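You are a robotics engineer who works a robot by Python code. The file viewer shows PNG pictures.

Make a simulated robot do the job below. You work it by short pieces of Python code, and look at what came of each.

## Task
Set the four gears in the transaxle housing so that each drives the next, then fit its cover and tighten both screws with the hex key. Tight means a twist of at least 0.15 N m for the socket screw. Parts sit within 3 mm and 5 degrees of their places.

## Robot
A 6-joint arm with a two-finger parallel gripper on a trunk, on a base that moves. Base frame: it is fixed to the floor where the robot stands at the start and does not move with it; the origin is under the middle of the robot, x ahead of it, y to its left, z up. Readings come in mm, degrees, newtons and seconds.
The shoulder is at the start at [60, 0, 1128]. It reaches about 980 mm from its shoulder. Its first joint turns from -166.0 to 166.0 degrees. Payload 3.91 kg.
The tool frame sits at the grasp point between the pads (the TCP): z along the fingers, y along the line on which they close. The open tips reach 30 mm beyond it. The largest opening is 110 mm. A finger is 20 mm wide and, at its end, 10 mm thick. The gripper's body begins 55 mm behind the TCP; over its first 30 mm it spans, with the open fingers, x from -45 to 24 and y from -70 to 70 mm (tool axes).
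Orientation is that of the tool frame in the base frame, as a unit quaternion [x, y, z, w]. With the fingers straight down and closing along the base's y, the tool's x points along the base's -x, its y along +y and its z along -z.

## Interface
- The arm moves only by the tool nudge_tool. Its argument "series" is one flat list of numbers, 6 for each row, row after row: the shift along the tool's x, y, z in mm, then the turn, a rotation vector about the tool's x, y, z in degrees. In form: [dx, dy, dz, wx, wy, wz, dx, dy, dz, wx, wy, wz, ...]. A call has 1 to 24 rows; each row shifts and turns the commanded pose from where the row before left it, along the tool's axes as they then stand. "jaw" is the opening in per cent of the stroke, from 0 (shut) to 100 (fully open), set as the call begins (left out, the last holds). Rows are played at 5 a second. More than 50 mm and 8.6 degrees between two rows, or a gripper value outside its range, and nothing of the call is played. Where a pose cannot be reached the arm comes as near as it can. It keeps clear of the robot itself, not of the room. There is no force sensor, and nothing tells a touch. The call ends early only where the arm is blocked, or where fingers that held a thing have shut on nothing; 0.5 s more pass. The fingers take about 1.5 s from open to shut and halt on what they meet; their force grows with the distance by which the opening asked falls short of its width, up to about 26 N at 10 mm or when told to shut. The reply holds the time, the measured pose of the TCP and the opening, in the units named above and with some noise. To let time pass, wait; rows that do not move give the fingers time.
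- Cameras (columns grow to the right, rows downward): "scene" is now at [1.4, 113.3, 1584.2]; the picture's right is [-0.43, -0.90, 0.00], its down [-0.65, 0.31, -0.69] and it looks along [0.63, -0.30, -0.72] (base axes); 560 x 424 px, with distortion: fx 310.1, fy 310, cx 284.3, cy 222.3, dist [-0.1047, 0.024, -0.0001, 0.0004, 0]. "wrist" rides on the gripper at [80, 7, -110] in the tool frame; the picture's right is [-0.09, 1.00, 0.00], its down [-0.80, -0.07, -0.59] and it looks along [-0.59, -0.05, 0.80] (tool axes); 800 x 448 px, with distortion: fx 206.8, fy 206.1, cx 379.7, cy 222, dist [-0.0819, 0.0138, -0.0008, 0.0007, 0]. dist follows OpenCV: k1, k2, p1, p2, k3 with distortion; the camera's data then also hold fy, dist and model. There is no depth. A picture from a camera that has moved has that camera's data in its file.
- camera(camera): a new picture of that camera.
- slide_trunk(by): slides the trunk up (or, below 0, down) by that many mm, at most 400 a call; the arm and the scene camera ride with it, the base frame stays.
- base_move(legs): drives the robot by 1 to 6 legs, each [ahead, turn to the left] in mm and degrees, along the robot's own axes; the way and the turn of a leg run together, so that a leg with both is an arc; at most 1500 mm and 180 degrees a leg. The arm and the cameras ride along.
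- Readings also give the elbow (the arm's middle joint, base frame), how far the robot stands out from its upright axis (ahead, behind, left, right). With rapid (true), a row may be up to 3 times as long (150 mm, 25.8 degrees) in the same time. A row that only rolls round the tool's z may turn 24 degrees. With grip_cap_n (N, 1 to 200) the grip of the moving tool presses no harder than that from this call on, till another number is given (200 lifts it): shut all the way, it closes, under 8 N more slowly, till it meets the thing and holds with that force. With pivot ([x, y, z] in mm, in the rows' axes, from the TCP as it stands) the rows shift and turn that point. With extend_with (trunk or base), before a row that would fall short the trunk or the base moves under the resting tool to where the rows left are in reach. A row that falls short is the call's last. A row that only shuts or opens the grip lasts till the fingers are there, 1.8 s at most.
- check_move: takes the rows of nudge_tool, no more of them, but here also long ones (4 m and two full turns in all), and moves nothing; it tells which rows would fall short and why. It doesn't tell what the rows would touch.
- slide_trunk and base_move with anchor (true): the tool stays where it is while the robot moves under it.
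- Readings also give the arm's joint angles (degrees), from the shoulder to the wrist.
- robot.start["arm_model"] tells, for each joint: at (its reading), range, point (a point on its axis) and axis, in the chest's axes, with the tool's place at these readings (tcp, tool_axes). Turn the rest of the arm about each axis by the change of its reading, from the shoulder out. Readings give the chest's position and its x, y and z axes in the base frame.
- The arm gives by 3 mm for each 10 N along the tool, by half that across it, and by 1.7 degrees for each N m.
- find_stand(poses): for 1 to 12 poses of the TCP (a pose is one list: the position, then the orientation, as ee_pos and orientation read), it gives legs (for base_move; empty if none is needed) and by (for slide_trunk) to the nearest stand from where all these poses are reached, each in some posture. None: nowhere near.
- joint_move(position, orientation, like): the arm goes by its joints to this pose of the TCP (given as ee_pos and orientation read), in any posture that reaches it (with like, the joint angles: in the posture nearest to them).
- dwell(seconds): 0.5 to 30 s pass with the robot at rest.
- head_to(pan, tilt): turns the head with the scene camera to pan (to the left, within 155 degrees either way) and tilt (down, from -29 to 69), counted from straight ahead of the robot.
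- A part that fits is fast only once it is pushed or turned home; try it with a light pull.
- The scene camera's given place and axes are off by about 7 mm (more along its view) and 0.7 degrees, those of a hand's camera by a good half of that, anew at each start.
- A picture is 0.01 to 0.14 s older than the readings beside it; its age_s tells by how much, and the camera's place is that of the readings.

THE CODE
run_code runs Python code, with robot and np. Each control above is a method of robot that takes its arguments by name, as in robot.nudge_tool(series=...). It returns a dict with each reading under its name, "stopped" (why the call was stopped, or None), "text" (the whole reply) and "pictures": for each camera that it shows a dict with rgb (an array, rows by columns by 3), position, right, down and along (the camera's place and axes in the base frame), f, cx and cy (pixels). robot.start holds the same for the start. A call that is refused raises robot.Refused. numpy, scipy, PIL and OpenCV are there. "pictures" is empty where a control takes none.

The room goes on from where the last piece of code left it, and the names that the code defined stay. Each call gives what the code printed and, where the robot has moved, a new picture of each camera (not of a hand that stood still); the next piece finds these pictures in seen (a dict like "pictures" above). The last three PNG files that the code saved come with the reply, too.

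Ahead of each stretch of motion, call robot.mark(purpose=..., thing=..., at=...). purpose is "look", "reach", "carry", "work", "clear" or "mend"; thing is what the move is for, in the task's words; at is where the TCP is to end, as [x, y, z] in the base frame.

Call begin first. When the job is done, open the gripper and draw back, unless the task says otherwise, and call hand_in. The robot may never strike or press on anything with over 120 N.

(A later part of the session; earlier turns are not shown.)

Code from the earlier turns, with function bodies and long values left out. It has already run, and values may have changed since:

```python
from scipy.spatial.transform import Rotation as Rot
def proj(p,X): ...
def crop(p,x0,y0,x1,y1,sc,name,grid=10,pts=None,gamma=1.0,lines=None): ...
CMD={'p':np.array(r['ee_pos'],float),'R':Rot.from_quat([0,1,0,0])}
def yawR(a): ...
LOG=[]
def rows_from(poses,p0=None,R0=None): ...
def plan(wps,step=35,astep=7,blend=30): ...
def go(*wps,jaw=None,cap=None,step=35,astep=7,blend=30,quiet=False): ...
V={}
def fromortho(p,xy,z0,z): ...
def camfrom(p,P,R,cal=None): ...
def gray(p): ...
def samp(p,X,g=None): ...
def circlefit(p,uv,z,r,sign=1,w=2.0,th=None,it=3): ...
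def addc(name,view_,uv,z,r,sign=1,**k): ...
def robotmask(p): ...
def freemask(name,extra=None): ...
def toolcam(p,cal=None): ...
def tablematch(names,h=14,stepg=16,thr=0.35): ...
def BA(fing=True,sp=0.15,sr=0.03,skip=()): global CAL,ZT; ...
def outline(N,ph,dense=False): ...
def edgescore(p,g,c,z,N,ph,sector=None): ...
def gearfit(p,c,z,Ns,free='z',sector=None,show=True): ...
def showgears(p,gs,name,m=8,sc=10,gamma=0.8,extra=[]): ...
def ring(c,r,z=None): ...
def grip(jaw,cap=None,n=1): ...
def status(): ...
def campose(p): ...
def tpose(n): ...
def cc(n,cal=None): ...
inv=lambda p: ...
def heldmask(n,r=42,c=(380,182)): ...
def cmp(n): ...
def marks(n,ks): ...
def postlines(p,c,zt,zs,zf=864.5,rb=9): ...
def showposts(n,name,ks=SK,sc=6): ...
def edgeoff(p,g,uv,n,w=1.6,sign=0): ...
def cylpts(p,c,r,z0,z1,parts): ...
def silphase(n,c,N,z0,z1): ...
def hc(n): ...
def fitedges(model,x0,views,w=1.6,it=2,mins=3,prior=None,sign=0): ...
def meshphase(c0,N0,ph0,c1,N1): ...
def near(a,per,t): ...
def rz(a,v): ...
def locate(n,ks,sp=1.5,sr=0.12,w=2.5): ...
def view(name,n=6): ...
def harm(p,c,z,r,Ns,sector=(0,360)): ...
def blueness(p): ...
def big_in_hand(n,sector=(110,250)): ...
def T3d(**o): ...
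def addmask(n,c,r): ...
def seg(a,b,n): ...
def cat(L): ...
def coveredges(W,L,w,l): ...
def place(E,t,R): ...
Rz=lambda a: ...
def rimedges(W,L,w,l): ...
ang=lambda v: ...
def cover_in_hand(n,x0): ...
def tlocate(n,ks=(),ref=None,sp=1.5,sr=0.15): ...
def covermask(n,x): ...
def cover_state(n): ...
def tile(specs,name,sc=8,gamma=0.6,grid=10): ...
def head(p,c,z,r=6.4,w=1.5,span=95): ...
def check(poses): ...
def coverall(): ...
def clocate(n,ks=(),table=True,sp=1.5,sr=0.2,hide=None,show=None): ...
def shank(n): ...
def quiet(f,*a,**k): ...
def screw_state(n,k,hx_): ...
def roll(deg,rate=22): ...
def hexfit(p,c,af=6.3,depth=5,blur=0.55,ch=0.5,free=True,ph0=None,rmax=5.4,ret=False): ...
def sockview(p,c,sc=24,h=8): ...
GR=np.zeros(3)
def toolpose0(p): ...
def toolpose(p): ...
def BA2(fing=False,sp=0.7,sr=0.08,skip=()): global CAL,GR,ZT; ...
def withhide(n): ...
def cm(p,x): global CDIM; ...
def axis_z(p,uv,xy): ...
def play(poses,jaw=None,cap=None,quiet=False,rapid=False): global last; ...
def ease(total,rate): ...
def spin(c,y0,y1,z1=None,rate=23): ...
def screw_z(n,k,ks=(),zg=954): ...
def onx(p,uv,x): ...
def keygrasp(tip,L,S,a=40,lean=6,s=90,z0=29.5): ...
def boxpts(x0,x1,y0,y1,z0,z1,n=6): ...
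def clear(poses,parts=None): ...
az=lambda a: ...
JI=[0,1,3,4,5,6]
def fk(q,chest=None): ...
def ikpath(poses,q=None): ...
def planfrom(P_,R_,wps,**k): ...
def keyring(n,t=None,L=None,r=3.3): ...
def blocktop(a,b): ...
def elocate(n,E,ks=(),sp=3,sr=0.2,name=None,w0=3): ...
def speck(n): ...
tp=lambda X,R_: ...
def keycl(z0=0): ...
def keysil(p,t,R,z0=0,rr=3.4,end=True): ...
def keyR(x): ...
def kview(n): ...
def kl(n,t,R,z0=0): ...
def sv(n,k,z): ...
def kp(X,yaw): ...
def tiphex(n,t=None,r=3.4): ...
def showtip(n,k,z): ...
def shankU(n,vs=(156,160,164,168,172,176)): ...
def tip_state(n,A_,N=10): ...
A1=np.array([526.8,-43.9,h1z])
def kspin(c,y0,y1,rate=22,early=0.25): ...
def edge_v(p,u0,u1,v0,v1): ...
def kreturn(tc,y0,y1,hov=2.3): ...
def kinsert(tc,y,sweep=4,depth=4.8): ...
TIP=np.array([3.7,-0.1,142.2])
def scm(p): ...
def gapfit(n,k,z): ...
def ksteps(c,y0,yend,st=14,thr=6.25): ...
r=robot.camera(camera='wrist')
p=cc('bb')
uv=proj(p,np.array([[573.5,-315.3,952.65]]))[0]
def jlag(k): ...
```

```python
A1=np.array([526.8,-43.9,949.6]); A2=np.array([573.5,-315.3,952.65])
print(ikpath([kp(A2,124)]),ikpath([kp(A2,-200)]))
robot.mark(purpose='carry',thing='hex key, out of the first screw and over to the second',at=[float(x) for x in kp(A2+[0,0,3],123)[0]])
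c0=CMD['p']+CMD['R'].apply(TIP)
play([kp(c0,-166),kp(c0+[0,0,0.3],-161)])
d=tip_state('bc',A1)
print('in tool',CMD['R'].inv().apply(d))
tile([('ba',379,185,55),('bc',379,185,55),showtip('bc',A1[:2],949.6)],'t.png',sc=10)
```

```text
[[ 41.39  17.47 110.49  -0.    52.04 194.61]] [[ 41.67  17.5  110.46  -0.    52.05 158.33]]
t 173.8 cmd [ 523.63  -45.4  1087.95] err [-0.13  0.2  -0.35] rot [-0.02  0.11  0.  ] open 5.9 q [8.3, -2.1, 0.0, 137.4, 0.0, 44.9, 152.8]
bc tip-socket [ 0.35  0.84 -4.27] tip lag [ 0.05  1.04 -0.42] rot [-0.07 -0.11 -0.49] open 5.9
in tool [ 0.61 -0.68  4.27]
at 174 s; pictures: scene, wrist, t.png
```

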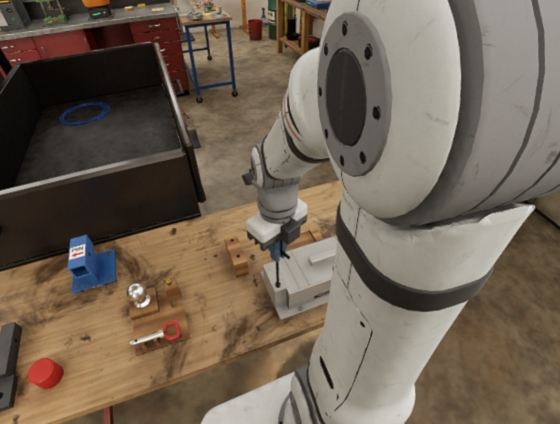

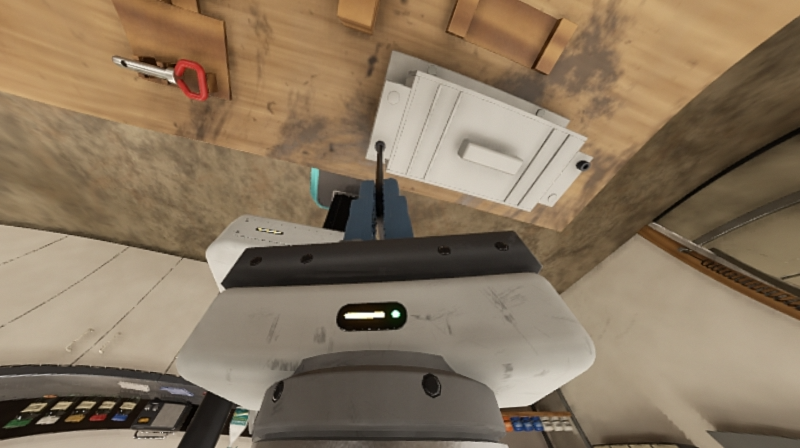

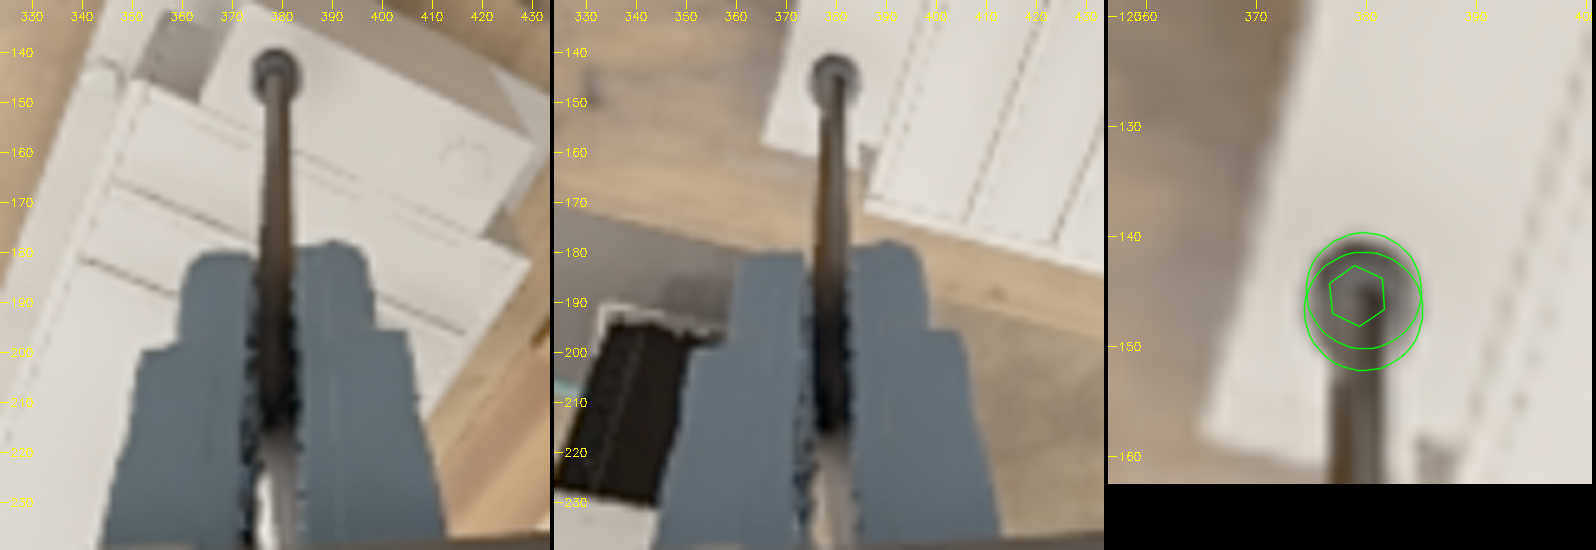

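```python
TIP=np.array([3.4,0.0,142.2])
c0=CMD['p']+CMD['R'].apply(TIP)
ps=[kp(c0+[0,0,2.5],-160.3),kp(c0+[0,0,7],-160),kp(c0+[0,0,15],-159)]
c1=c0+[0,0,15]; c2=A2+[0.4,-0.5,9]
ts=ease(280,22.5)
for t in ts:
    s=t*t*(3-2*t)
    X=c1+(c2-c1)*s; X[2]+=30*np.sin(np.pi*t)**0.8 if t<1 else 0
    ps.append(kp(X,-159+280*t))
ps+=[kp(A2+[0.4,-0.5,4.5],121),kp(A2+[0.4,-0.5,3.2],121),kp(A2+[0.4,-0.5,3.2],121)]
print(len(ps)); print(np.array([p+R.apply(TIP) for p,R in ps])); print(np.abs(rows_from(ps)).max(0)); print(ikpath(ps)[[0,-1]])
play(ps,rapid=True)
d=tip_state('bd',A2)
tile([showtip('bd',A2[:2],A2[2]),('bd',379,141,22),('bd',379,185,55)],'t.png',sc=10)
```

```text
21
[[ 526.85  -44.29  948.25]
 [ 526.85  -44.29  952.75]
 [ 526.85  -44.29  960.75]
 [ 526.97  -45.02  965.3 ]
 [ 527.94  -50.57  971.63]
 [ 530.31  -64.26  978.  ]
 [ 533.76  -84.15  983.12]
 [ 538.03 -108.84  987.04]
 [ 542.9  -136.92  989.69]
 [ 548.11 -167.    991.03]
 [ 553.43 -197.68  991.04]
 [ 558.61 -227.54  989.69]
 [ 563.4  -255.21  987.03]
 [ 567.57 -279.26  983.09]
 [ 570.87 -298.31  977.91]
 [ 573.06 -310.96  971.42]
 [ 573.8  -315.24  965.74]
 [ 573.9  -315.8   961.65]
 [ 573.9  -315.8   957.15]
 [ 573.9  -315.8   955.85]
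 [ 573.9  -315.8   955.85]]
[27.85 27.81  8.    0.    0.   21.13]
[[   8.3    -2.64  137.33    0.     45.32  152.  ]
 [  41.38   17.35  110.09   -0.     52.56 -162.38]]
t 178.0 cmd [ 572.15 -312.89 1098.05] err [-1.25  1.29  0.35] rot [ 0.16  0.04 -0.08] open 5.9 q [41.4, 17.3, 0.0, 110.1, 0.0, 52.6, -162.3]
bd tip-socket [-0.73  1.62  2.69] tip lag [-1.13  2.12 -0.51] rot [-0.61 -0.41 -0.14] open 5.9
at 178 s; pictures: scene, wrist, t.png
```

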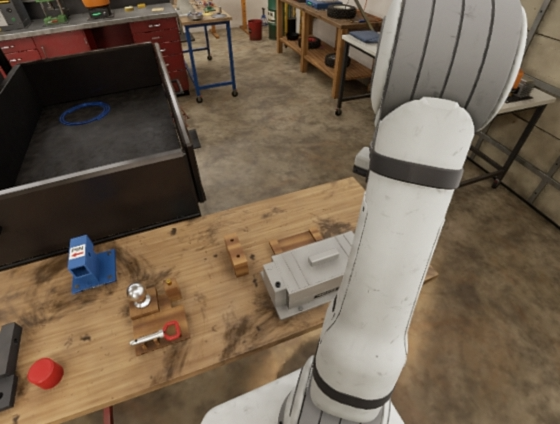

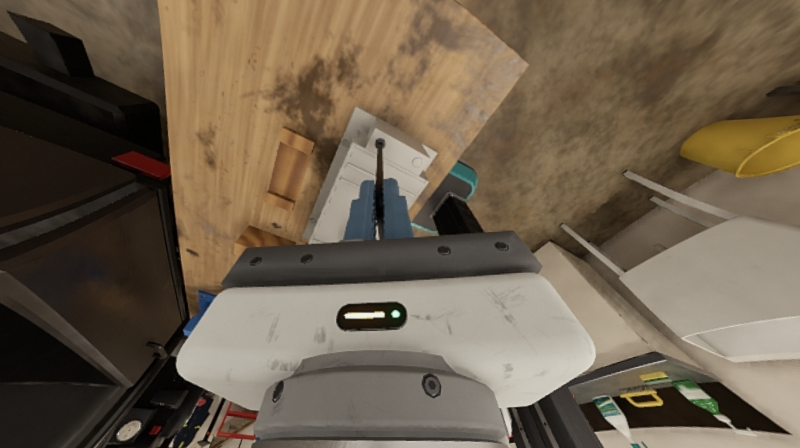

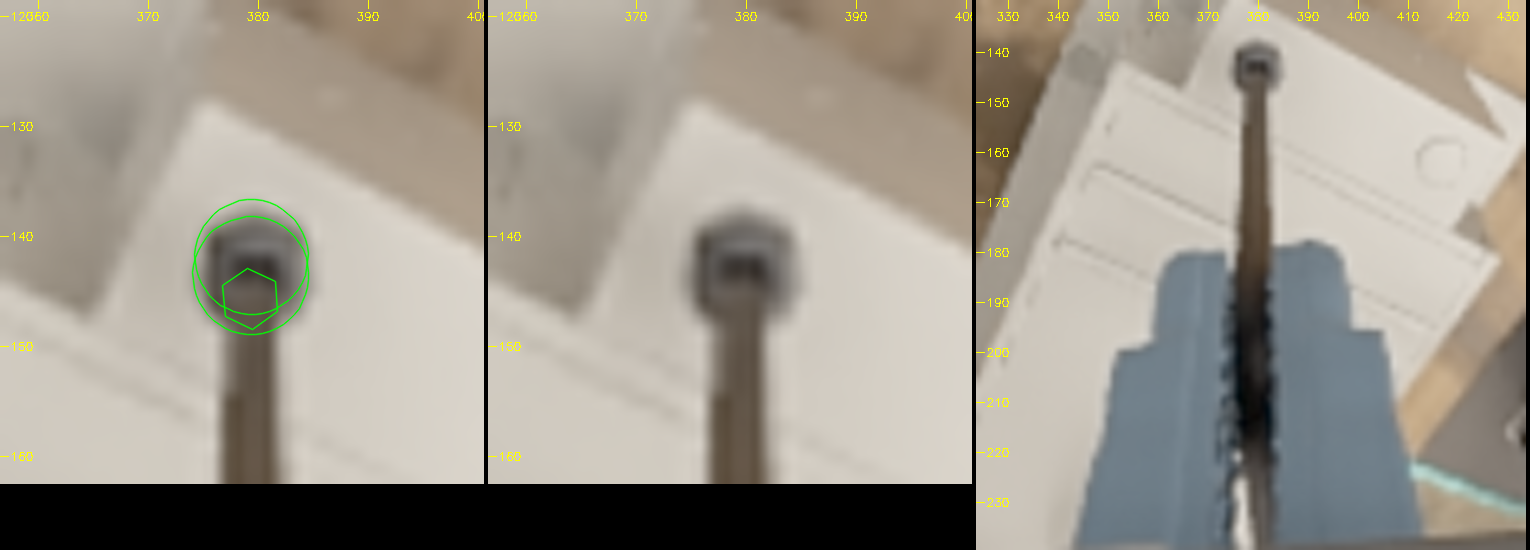

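```python
tc=CMD['p']+CMD['R'].apply(TIP)-d; tc[:2]-=0.15*(-d[:2]); print(tc-A2)
robot.mark(purpose='work',thing='second socket screw, turned with the hex key',at=[float(x) for x in kp(tc+[0,0,-4.6],-203)[0]])
ps=[kp(tc+[0,0,z],y) for z,y in ((1.8,115),(0.5,105),(-0.8,96),(-1.5,90),(-1.9,85),(-2.2,80),(-2.5,75),(-3.0,68),(-3.8,60),(-4.6,54))]
play(ps)
d=tip_state('be',A2)
tile([showtip('be',A2[:2],A2[2]),('be',379,141,22),('be',379,185,55)],'t.png',sc=10)
```

```text
[ 1.02 -1.88  0.51]
t 180.5 cmd [ 576.52 -314.43 1090.76] err [-0.52  0.53  3.44] rot [-0.2 -0.1  0.1] open 5.9 q [41.1, 18.2, 0.0, 109.6, -0.1, 51.9, -95.1]
be tip-socket [ 1.52 -0.36 -1.77] tip lag [0.5  1.51 2.32] rot [-0.6  -0.11  0.11] open 5.9
at 180 s; pictures: scene, wrist, t.png
```

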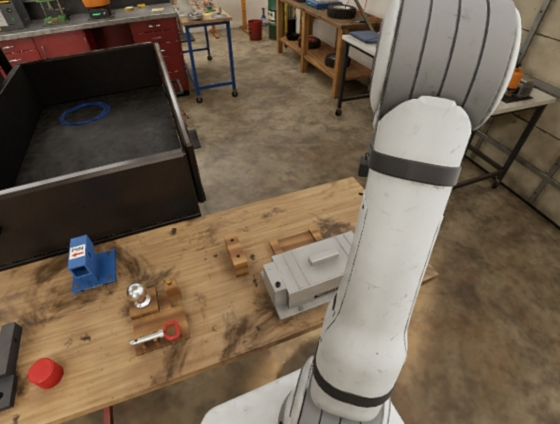

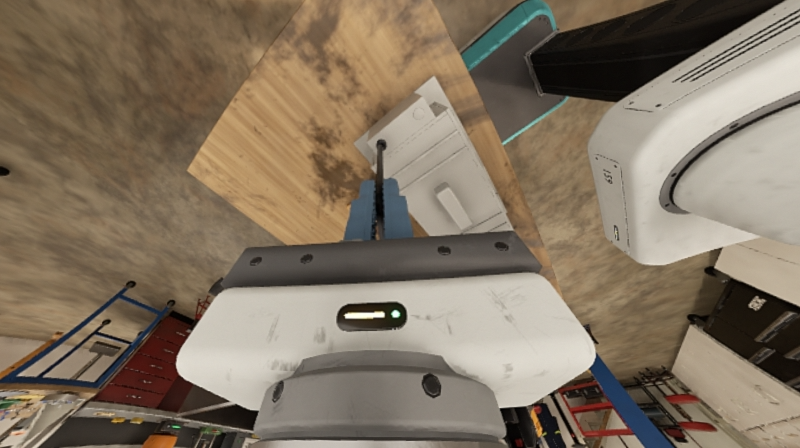

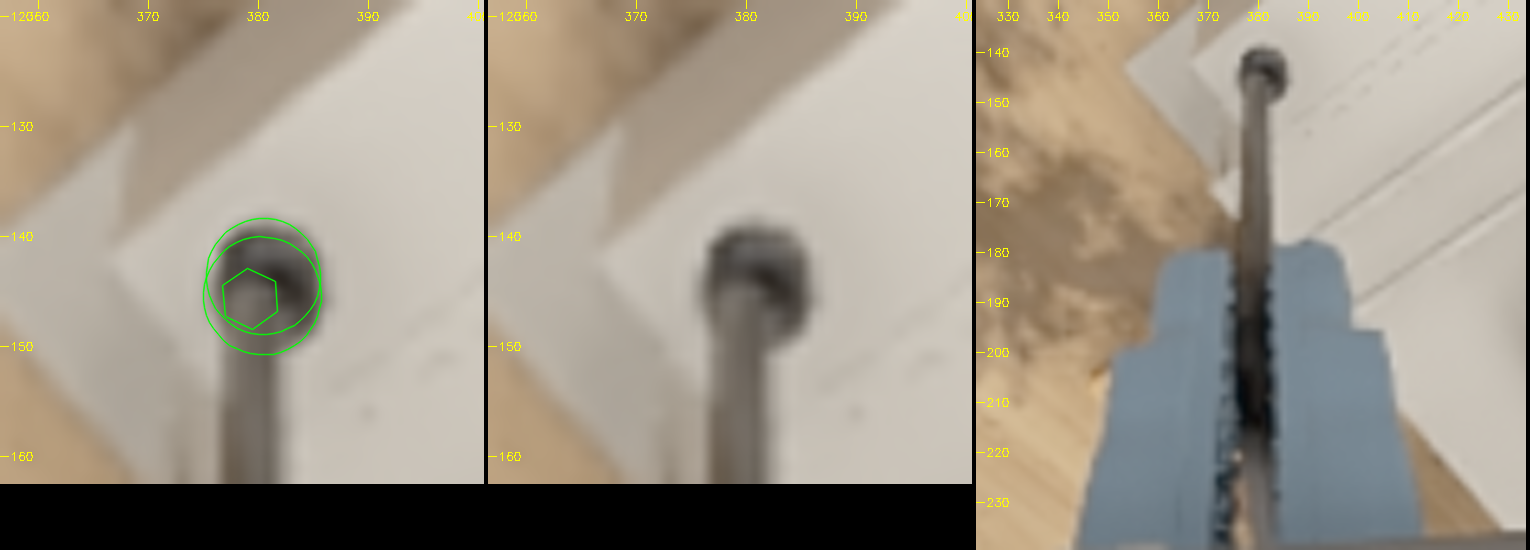

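```python
c0=CMD['p']+CMD['R'].apply(TIP); tc=np.r_[c0[:2]+[-1.85,0.45],A2[2]]; print(tc-A2)
ps=[kp(np.r_[c0[:2]+(tc-c0)[:2]*f,A2[2]+z],y) for f,z,y in ((0.2,-1.6,52),(0.8,-0.4,48),(1,-0.7,42),(1,-1.3,34),(1,-1.6,25),(1,-1.8,16),(1,-2.0,7),(1,-2.3,-2),(1,-2.7,-11),(1,-3.3,-19),(1,-4.0,-25))]
play(ps)
d=tip_state('bf',A2)
tile([showtip('bf',A2[:2],A2[2]),('bf',379,141,22),('bf',379,185,55)],'t.png',sc=10)
```

```text
[-0.83 -1.43  0.  ]
t 183.1 cmd [ 575.75 -318.16 1090.85] err [0.55 1.66 2.05] rot [-0.2   0.16  0.18] open 5.9 q [41.2, 18.7, 0.0, 109.1, -0.5, 52.3, -16.1]
bf tip-socket [-0.78  0.36 -2.11] tip lag [0.05 1.79 1.89] rot [-0.27 -0.09  0.51] open 5.9
at 183 s; pictures: scene, wrist, t.png
```

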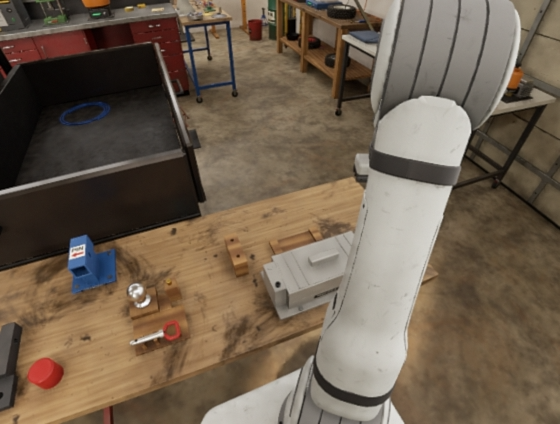

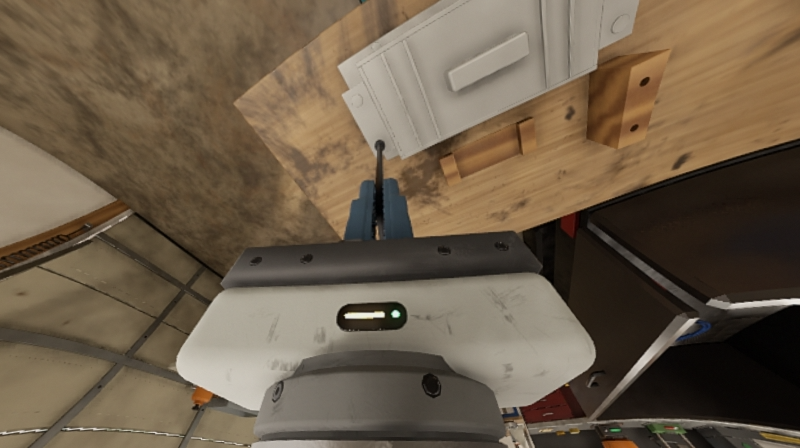

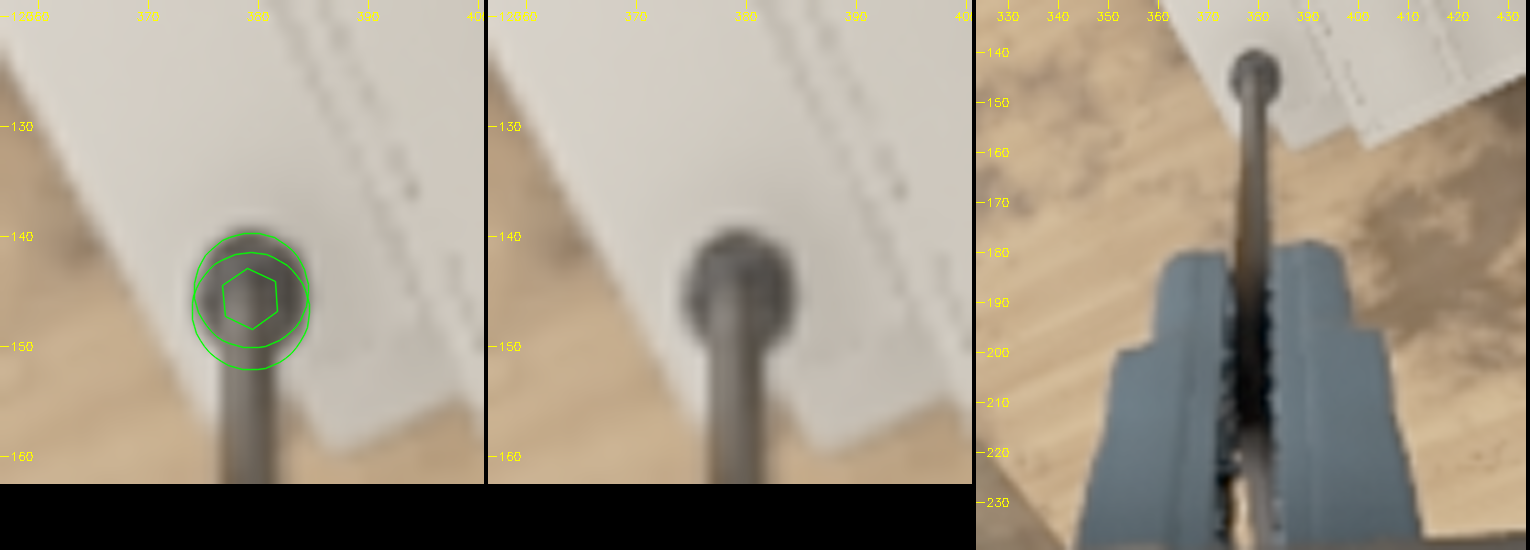

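```python
C2=A2+[-0.4,-1.55,0]
play(kspin(C2+[0,0,-5.4],-25,-205),rapid=True)
d=tip_state('bg',A2)
tile([showtip('bg',A2[:2],A2[2]-1),('bg',379,141,22),('bg',379,185,55)],'t.png',sc=10)
```

```text
t 185.4 cmd [ 570.02 -315.41 1089.45] err [1.18 0.41 2.55] rot [0.14 0.09 0.04] open 5.9 q [41.8, 18.1, 0.0, 110.1, 0.1, 52.0, 163.1]
bg tip-socket [ 0.23 -0.48 -2.45] tip lag [0.63 1.07 2.95] rot [-0.2  -0.28  0.19] open 5.9
at 185 s; pictures: scene, wrist, t.png
```

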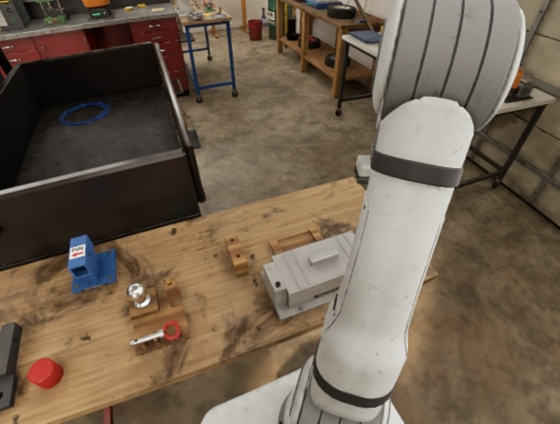

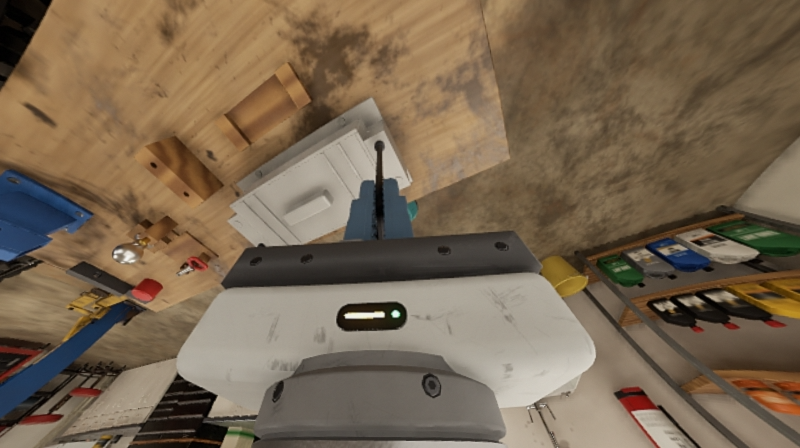

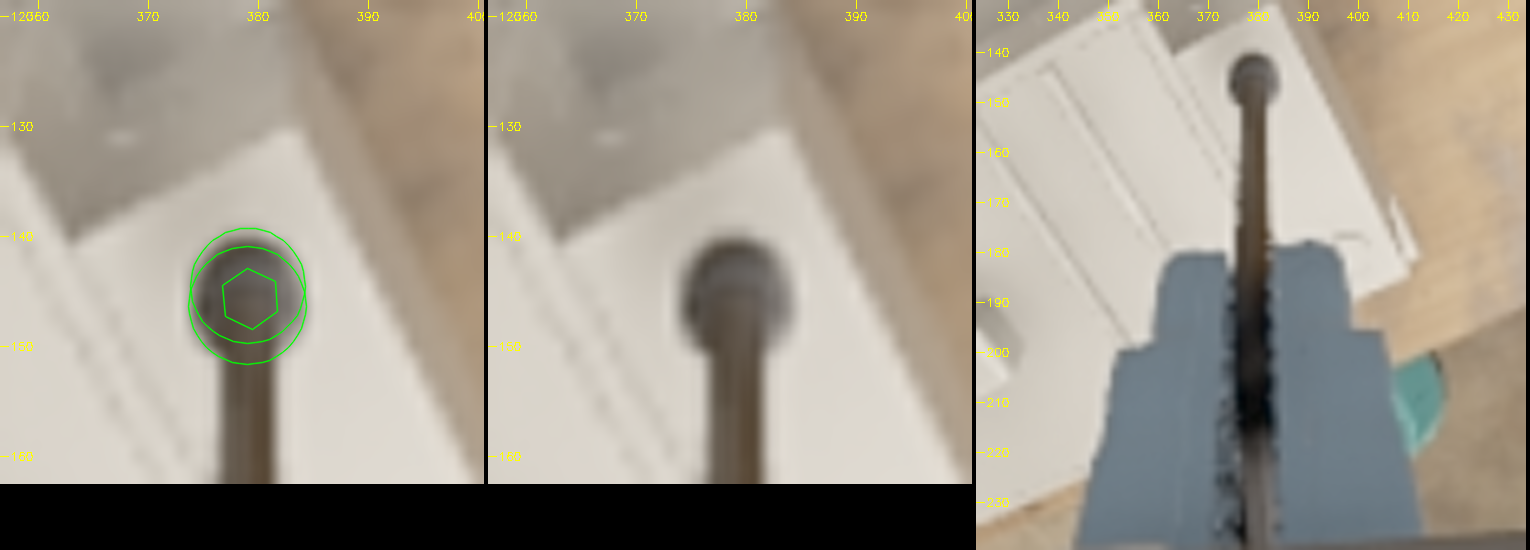

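```python
A2=np.array([573.5,-315.3,951.7])
robot.mark(purpose='work',thing='second socket screw, turned with the hex key',at=[float(x) for x in kp(A2+[0,-1.6,-5],-205)[0]])
play(kreturn(A2+[-0.1,-1.6,0],-205,121,hov=1.6),rapid=True)
d=tip_state('bh',A2,16)
print('in tool',CMD['R'].inv().apply(d))
tile([showtip('bh',A2[:2],A2[2]),('bh',379,141,22),('bd',379,141,22)],'t.png',sc=10)
```

```text
t 189.6 cmd [ 571.65 -313.99 1095.5 ] err [ 3.05  0.89 -0.6 ] rot [-0.1   0.06  0.33] open 5.9 q [41.3, 17.7, 0.0, 110.0, -0.1, 52.3, -162.5]
bh tip-socket [0.83 1.   0.98] tip lag [ 0.93  2.6  -0.62] rot [-0.76 -0.49 -0.1 ] open 5.9
in tool [-0.43 -1.23 -0.98]
at 190 s; pictures: scene, wrist, t.png
```

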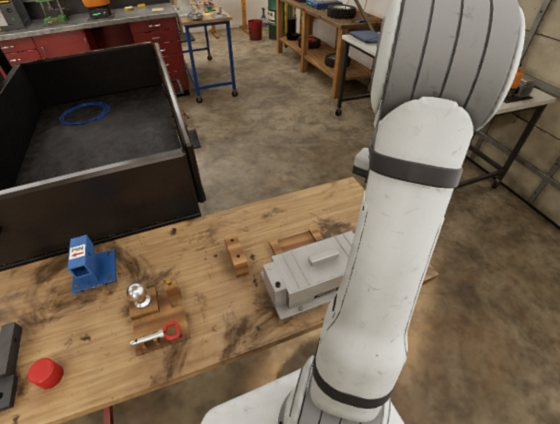

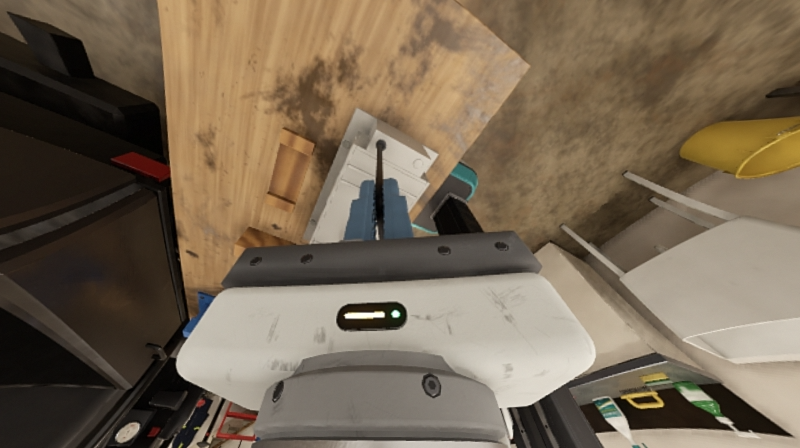

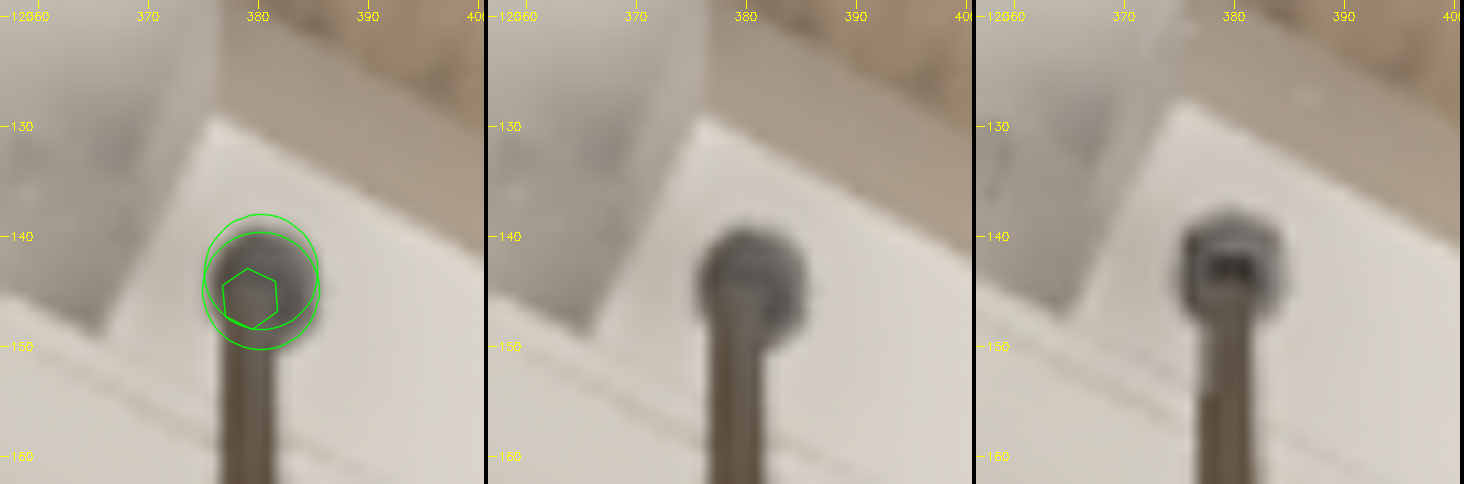

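```python
tc=A2+[-0.85,-2.5,0]
play([kp(tc+[0,0,z],y) for z,y in ((0.6,120),(-0.4,118.5),(-1.4,116),(-2.4,113),(-3.6,110),(-4.8,107))])
d=tip_state('bi',A2)
print('in tool',CMD['R'].inv().apply(d))
tile([showtip('bi',A2[:2],A2[2]),('bi',379,141,22),('bg',379,141,22)],'t.png',sc=10)
```

```text
t 191.3 cmd [ 571.66 -314.55 1089.1 ] err [0.44 1.15 3.2 ] rot [-0.36 -0.3   0.41] open 5.9 q [41.3, 17.7, 0.0, 110.6, -0.2, 51.2, -148.5]
bi tip-socket [ 0.19 -0.65 -1.74] tip lag [1.04 1.85 3.06] rot [-1.06 -0.6   0.19] open 5.9
in tool [0.68 0.01 1.74]
at 191 s; pictures: scene, wrist, t.png
```

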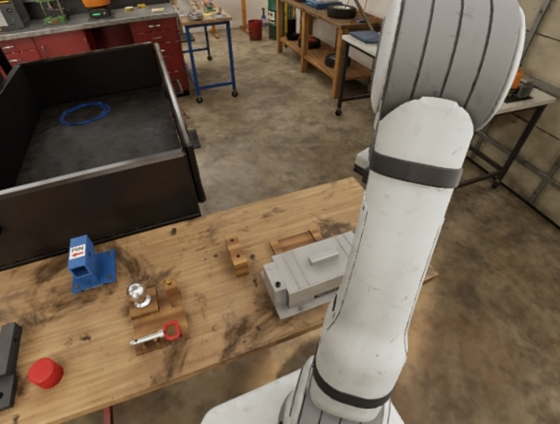

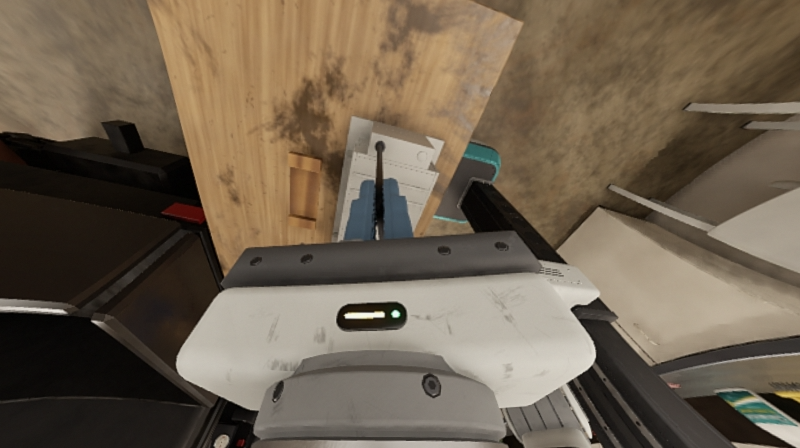

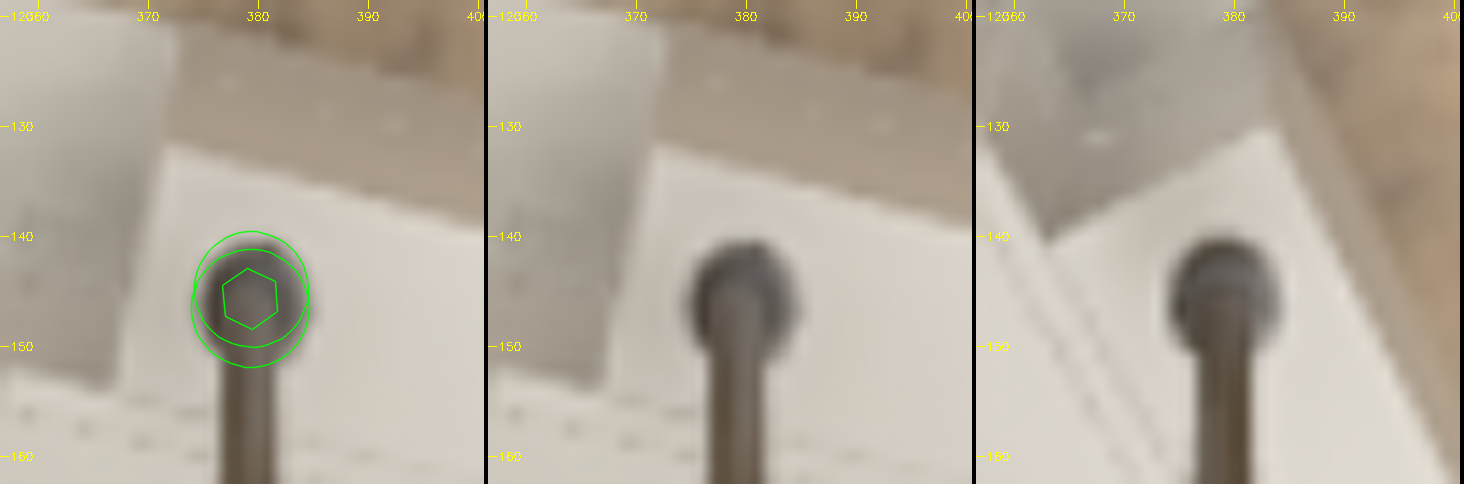

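```python
play(kspin(A2+[-0.4,-1.3,-5.6],107,-206),rapid=True)
d=tip_state('bj',A2)
print('in tool',CMD['R'].inv().apply(d))
tile([showtip('bj',A2[:2],A2[2]-1.1),('bj',379,141,22),('bg',379,141,22)],'t.png',sc=10)
```

```text
t 194.9 cmd [ 570.04 -315.11 1088.3 ] err [0.86 0.91 3.4 ] rot [0.03 0.11 0.23] open 5.9 q [41.6, 18.0, 0.0, 110.4, -0.1, 51.6, 164.2]
bj tip-socket [ 0.38  0.48 -2.24] tip lag [0.78 1.78 3.36] rot [-0.48 -0.27  0.38] open 5.9
in tool [ 0.13 -0.59  2.24]
at 195 s; pictures: scene, wrist, t.png
```

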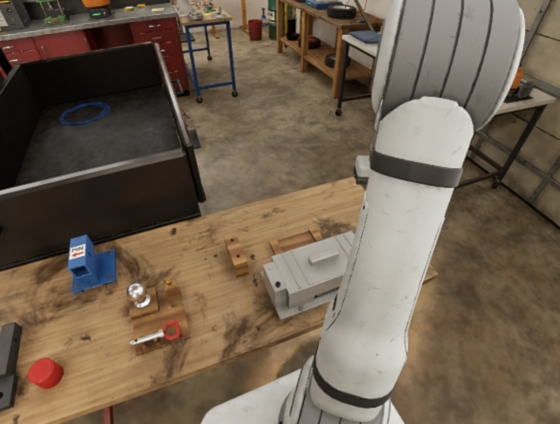

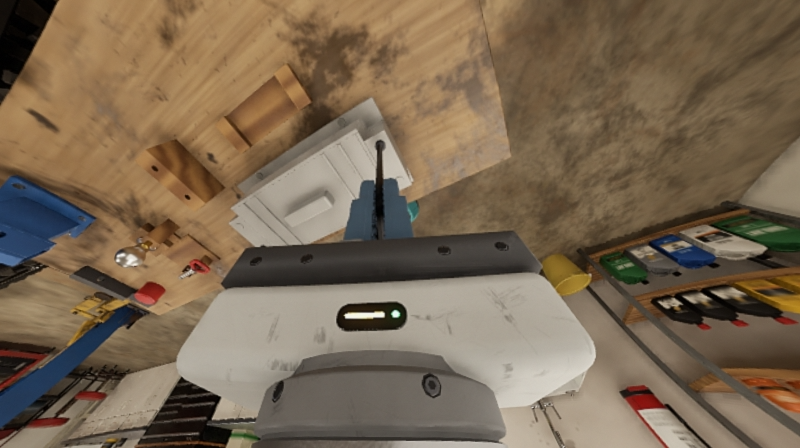

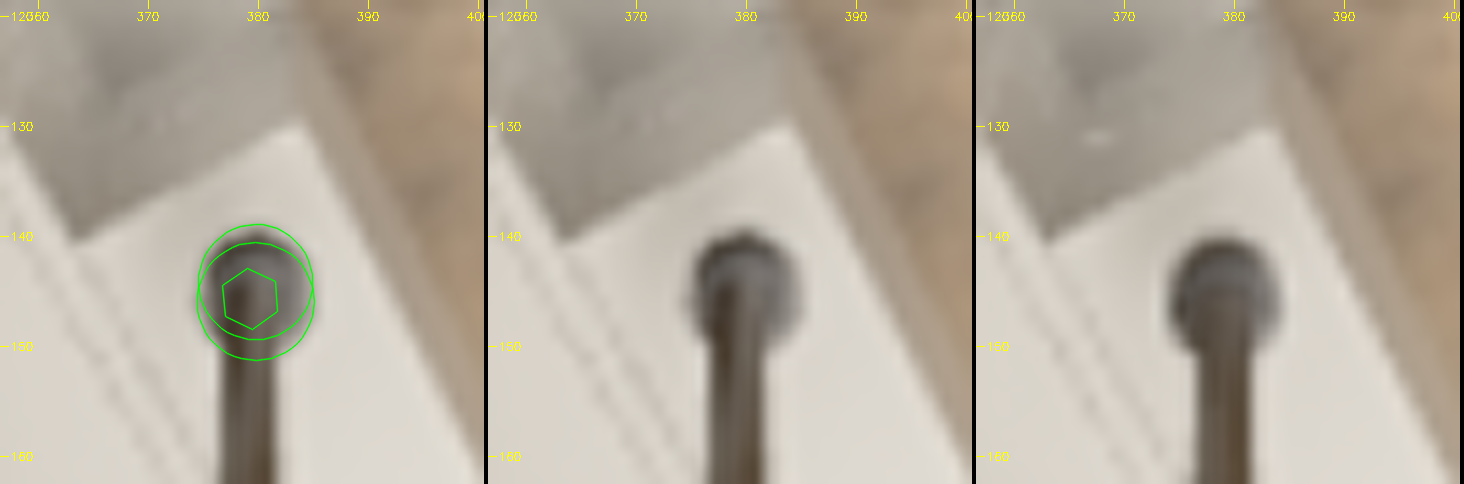

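```python
print(toolpose(V['bg'])[0],toolpose(V['bj'])[0])
A2=np.array([573.5,-315.3,950.75])
robot.mark(purpose='work',thing='second socket screw, tightened with the hex key',at=[float(x) for x in kp(A2+[0,-1.6,-5],-200)[0]])
play(kreturn(A2+[-0.75,-2.2,0],-206,122,hov=1.6),rapid=True)
d=tip_state('bk',A2,16)
print('in tool',CMD['R'].inv().apply(d))
tile([showtip('bk',A2[:2],A2[2]),('bk',379,141,22),('bh',379,141,22)],'t.png',sc=10)
```

```text
[ 571.4  -315.24 1092.26] [ 571.25 -313.75 1091.7 ]
t 199.1 cmd [ 570.95 -314.62 1094.55] err [ 0.55  2.12 -0.25] rot [-0.17 -0.3   0.36] open 5.9 q [41.5, 17.6, 0.0, 110.3, 0.2, 51.8, -163.9]
bk tip-socket [0.56 0.02 1.05] tip lag [ 1.31  2.22 -0.55] rot [-0.71 -0.73 -0.06] open 5.9
in tool [ 0.28 -0.48 -1.05]
at 199 s; pictures: scene, wrist, t.png
```

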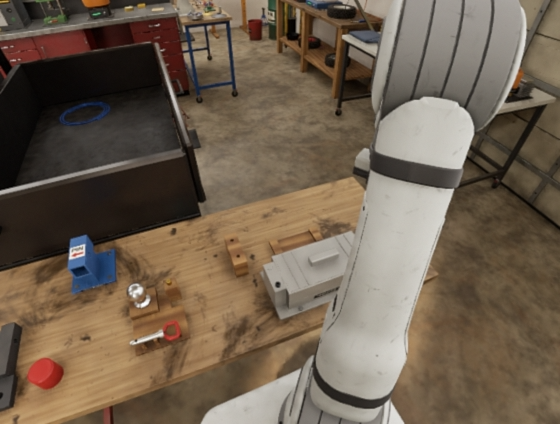

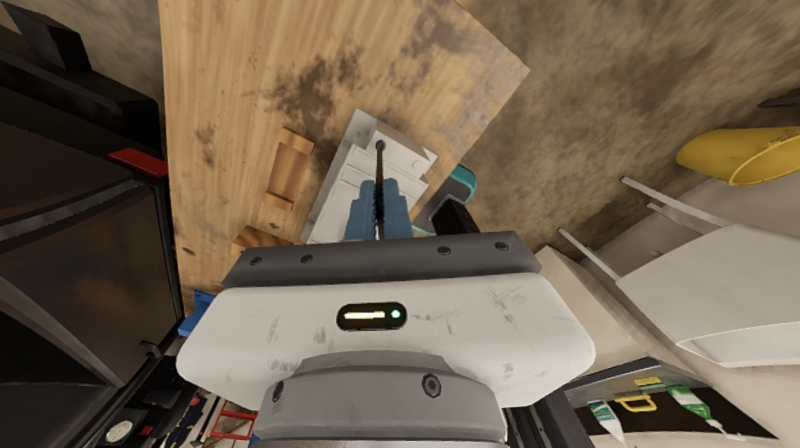

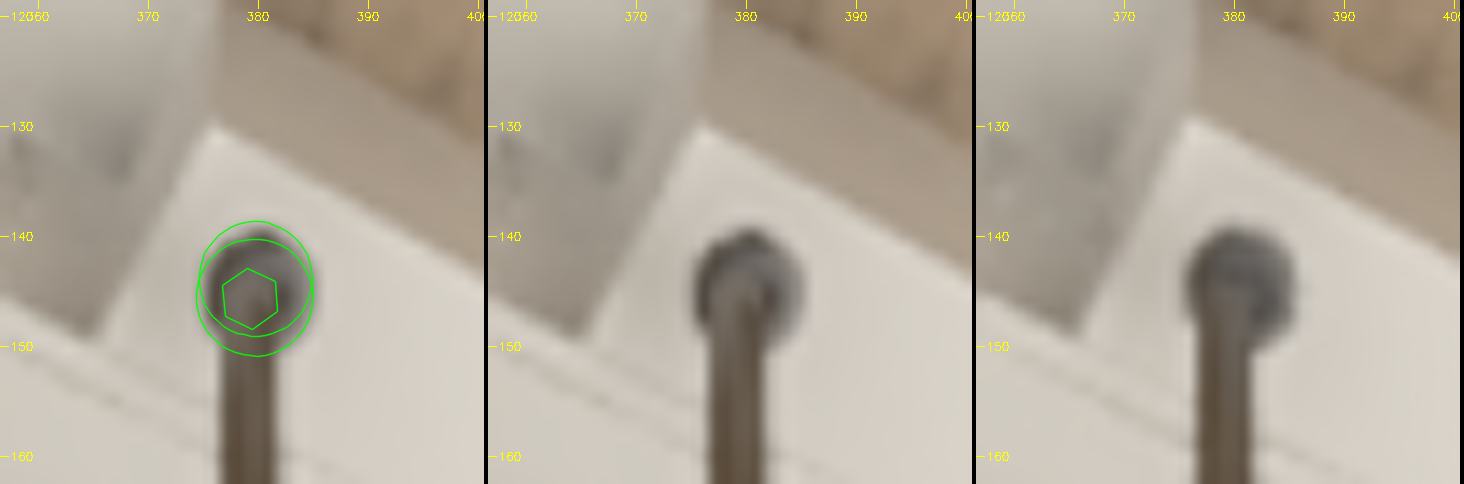

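```python
tc=A2+[-1.15,-2.2,0]
ps=[kp(tc+[0,0,z],y) for z,y in ((0.5,121),(-0.6,119),(-1.8,116),(-3.2,112),(-4.6,106))]
c0=tc+[0,0,-4.6];c=A2+[-0.5,-1.5,-5.3]
ps+=[kp(c0+(c-c0)*(0.6*min(1,t/0.3)+0.4*t),106-180*t) for t in ease(180,22)]
play(ps,rapid=True)
d=tip_state('bl',A2)
print('in tool',CMD['R'].inv().apply(d))
tile([showtip('bl',A2[:2],A2[2]-0.6),('bl',379,141,22),('bl',379,185,55)],'t.png',sc=10)
```

```text
t 202.5 cmd [ 573.94 -320.07 1087.65] err [ 0.06  0.17 -0.05] rot [-0.07 -0.09  0.01] open 5.9 q [41.8, 18.9, 0.0, 109.5, 0.0, 51.7, 32.1]
bl tip-socket [-0.31  0.2  -5.14] tip lag [0.19 1.7  0.16] rot [-0.3  -0.47  0.17] open 5.9
in tool [ 0.28 -0.24  5.14]
at 203 s; pictures: scene, wrist, t.png
```

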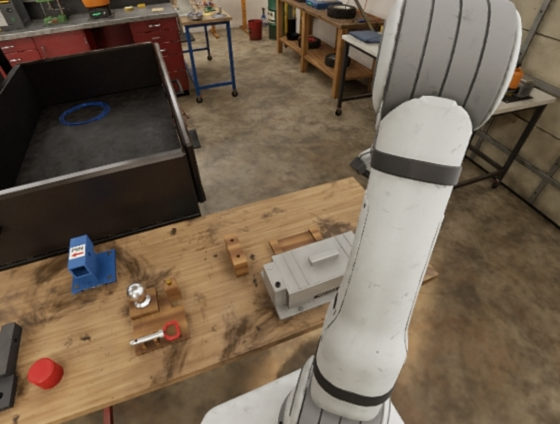

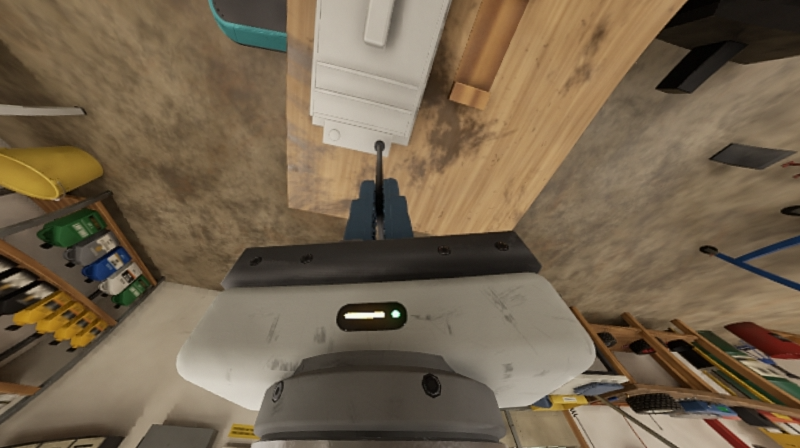

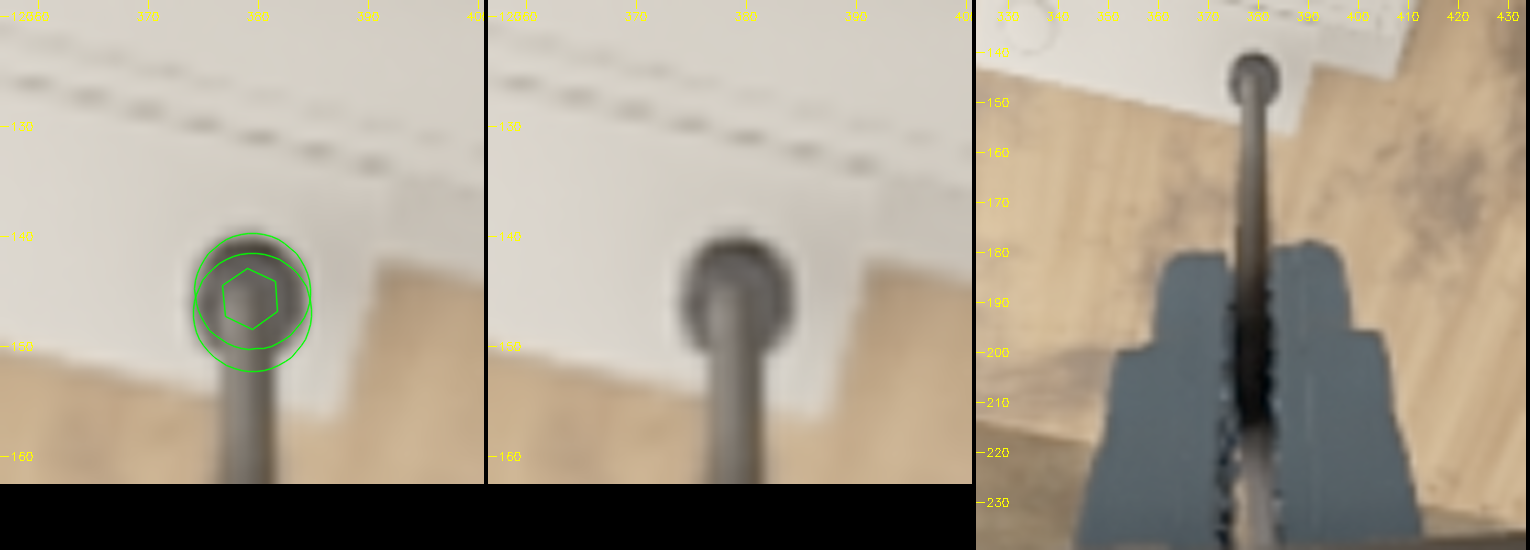

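```python
y=ksteps(A2+[-0.4,-1.5,-6.3],-74,-206,st=15,thr=6.8)
d=tip_state('bm',A2)
jlag(10)
tile([('bl',379,185,55),('bm',379,185,55),('bm',379,141,22)],'t.png',sc=10)
```

```text
-89 t 203.2 err [ 0.72  0.3  -0.1 ] rot [-0.08  0.4   0.3 ] open 5.9 q7 47.1
-104 t 203.9 err [0.87 1.   0.75] rot [0.   0.   0.35] open 5.9 q7 61.8
-119 t 204.4 err [1.07 1.67 1.3 ] rot [-0.06  0.1   0.24] open 5.9 q7 76.9
-134 t 205.1 err [-0.34  1.55  0.35] rot [-0.3   0.12  0.05] open 5.9 q7 92.3
-149 t 205.8 err [-0.09  2.45  1.05] rot [-0.14  0.08  0.43] open 5.9 q7 106.9
-164 t 206.6 err [-0.53  1.44  1.35] rot [0.   0.   0.33] open 5.9 q7 121.9
-179 t 207.2 err [0.7  1.26 1.75] rot [0.   0.   0.15] open 5.9 q7 137.1
-194 t 207.8 err [0.8  0.88 0.65] rot [0.01 0.11 0.22] open 5.9 q7 152.3
-206 t 208.4 err [0.76 1.91 0.75] rot [-0.27 -0.17  0.23] open 5.9 q7 164.4
bm tip-socket [ 0.43  0.61 -5.31] tip lag [0.83 2.11 0.99] rot [-0.5 -0.5  0.5] open 5.9
202.5 q-qc [-0.09  0.01 -0.16  0.    0.25 -0.01] qm-qc [-0.02 -0.05  0.09  0.01 -0.15 -0.  ] 5.9 [157.4, -0.7, 1127.2]
203.2 q-qc [-0.27  0.16 -0.38 -0.3   0.32  0.07] qm-qc [-0.23  0.15 -0.22 -0.42  0.31  0.19] 5.9 [157.4, -0.5, 1127.3]
203.9 q-qc [-0.12  0.12 -0.33  0.    0.3  -0.18] qm-qc [-0.16 -0.06 -0.04 -0.    0.11 -0.19] 5.9 [157.3, -0.6, 1127.2]
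204.4 q-qc [-0.16  0.   -0.29 -0.1   0.29 -0.04] qm-qc [-0.28 -0.13 -0.05 -0.14  0.21  0.13] 5.9 [157.5, -0.6, 1127.2]
205.1 q-qc [-0.37 -0.11 -0.07 -0.4   0.18  0.37] qm-qc [-0.24 -0.23  0.29 -0.39 -0.17  0.44] 5.9 [157.5, -0.6, 1127.2]
205.8 q-qc [-0.25 -0.11 -0.03 -0.2   0.13 -0.05] qm-qc [-0.28 -0.3   0.27 -0.2   0.   -0.02] 5.9 [157.4, -0.6, 1127.2]
206.6 q-qc [-0.21 -0.11 -0.08  0.    0.08 -0.1 ] qm-qc [-0.09 -0.27  0.16 -0.    0.11 -0.24] 5.9 [157.5, -0.6, 1127.2]
207.2 q-qc [-0.24 -0.03 -0.1  -0.1   0.13  0.04] qm-qc [-0.17 -0.18 -0.05 -0.    0.23  0.02] 5.9 [157.4, -0.6, 1127.2]
207.8 q-qc [-0.25  0.03 -0.19 -0.3   0.16  0.15] qm-qc [-0.17 -0.01 -0.11 -0.08  0.21  0.01] 5.9 [157.4, -0.5, 1127.2]
208.4 q-qc [-0.27 -0.24  0.16 -0.2  -0.22  0.17] qm-qc [-0.27 -0.28  0.29 -0.12 -0.32  0.11] 5.9 [157.6, -0.4, 1127.2]
at 208 s; pictures: scene, wrist, t.png
```

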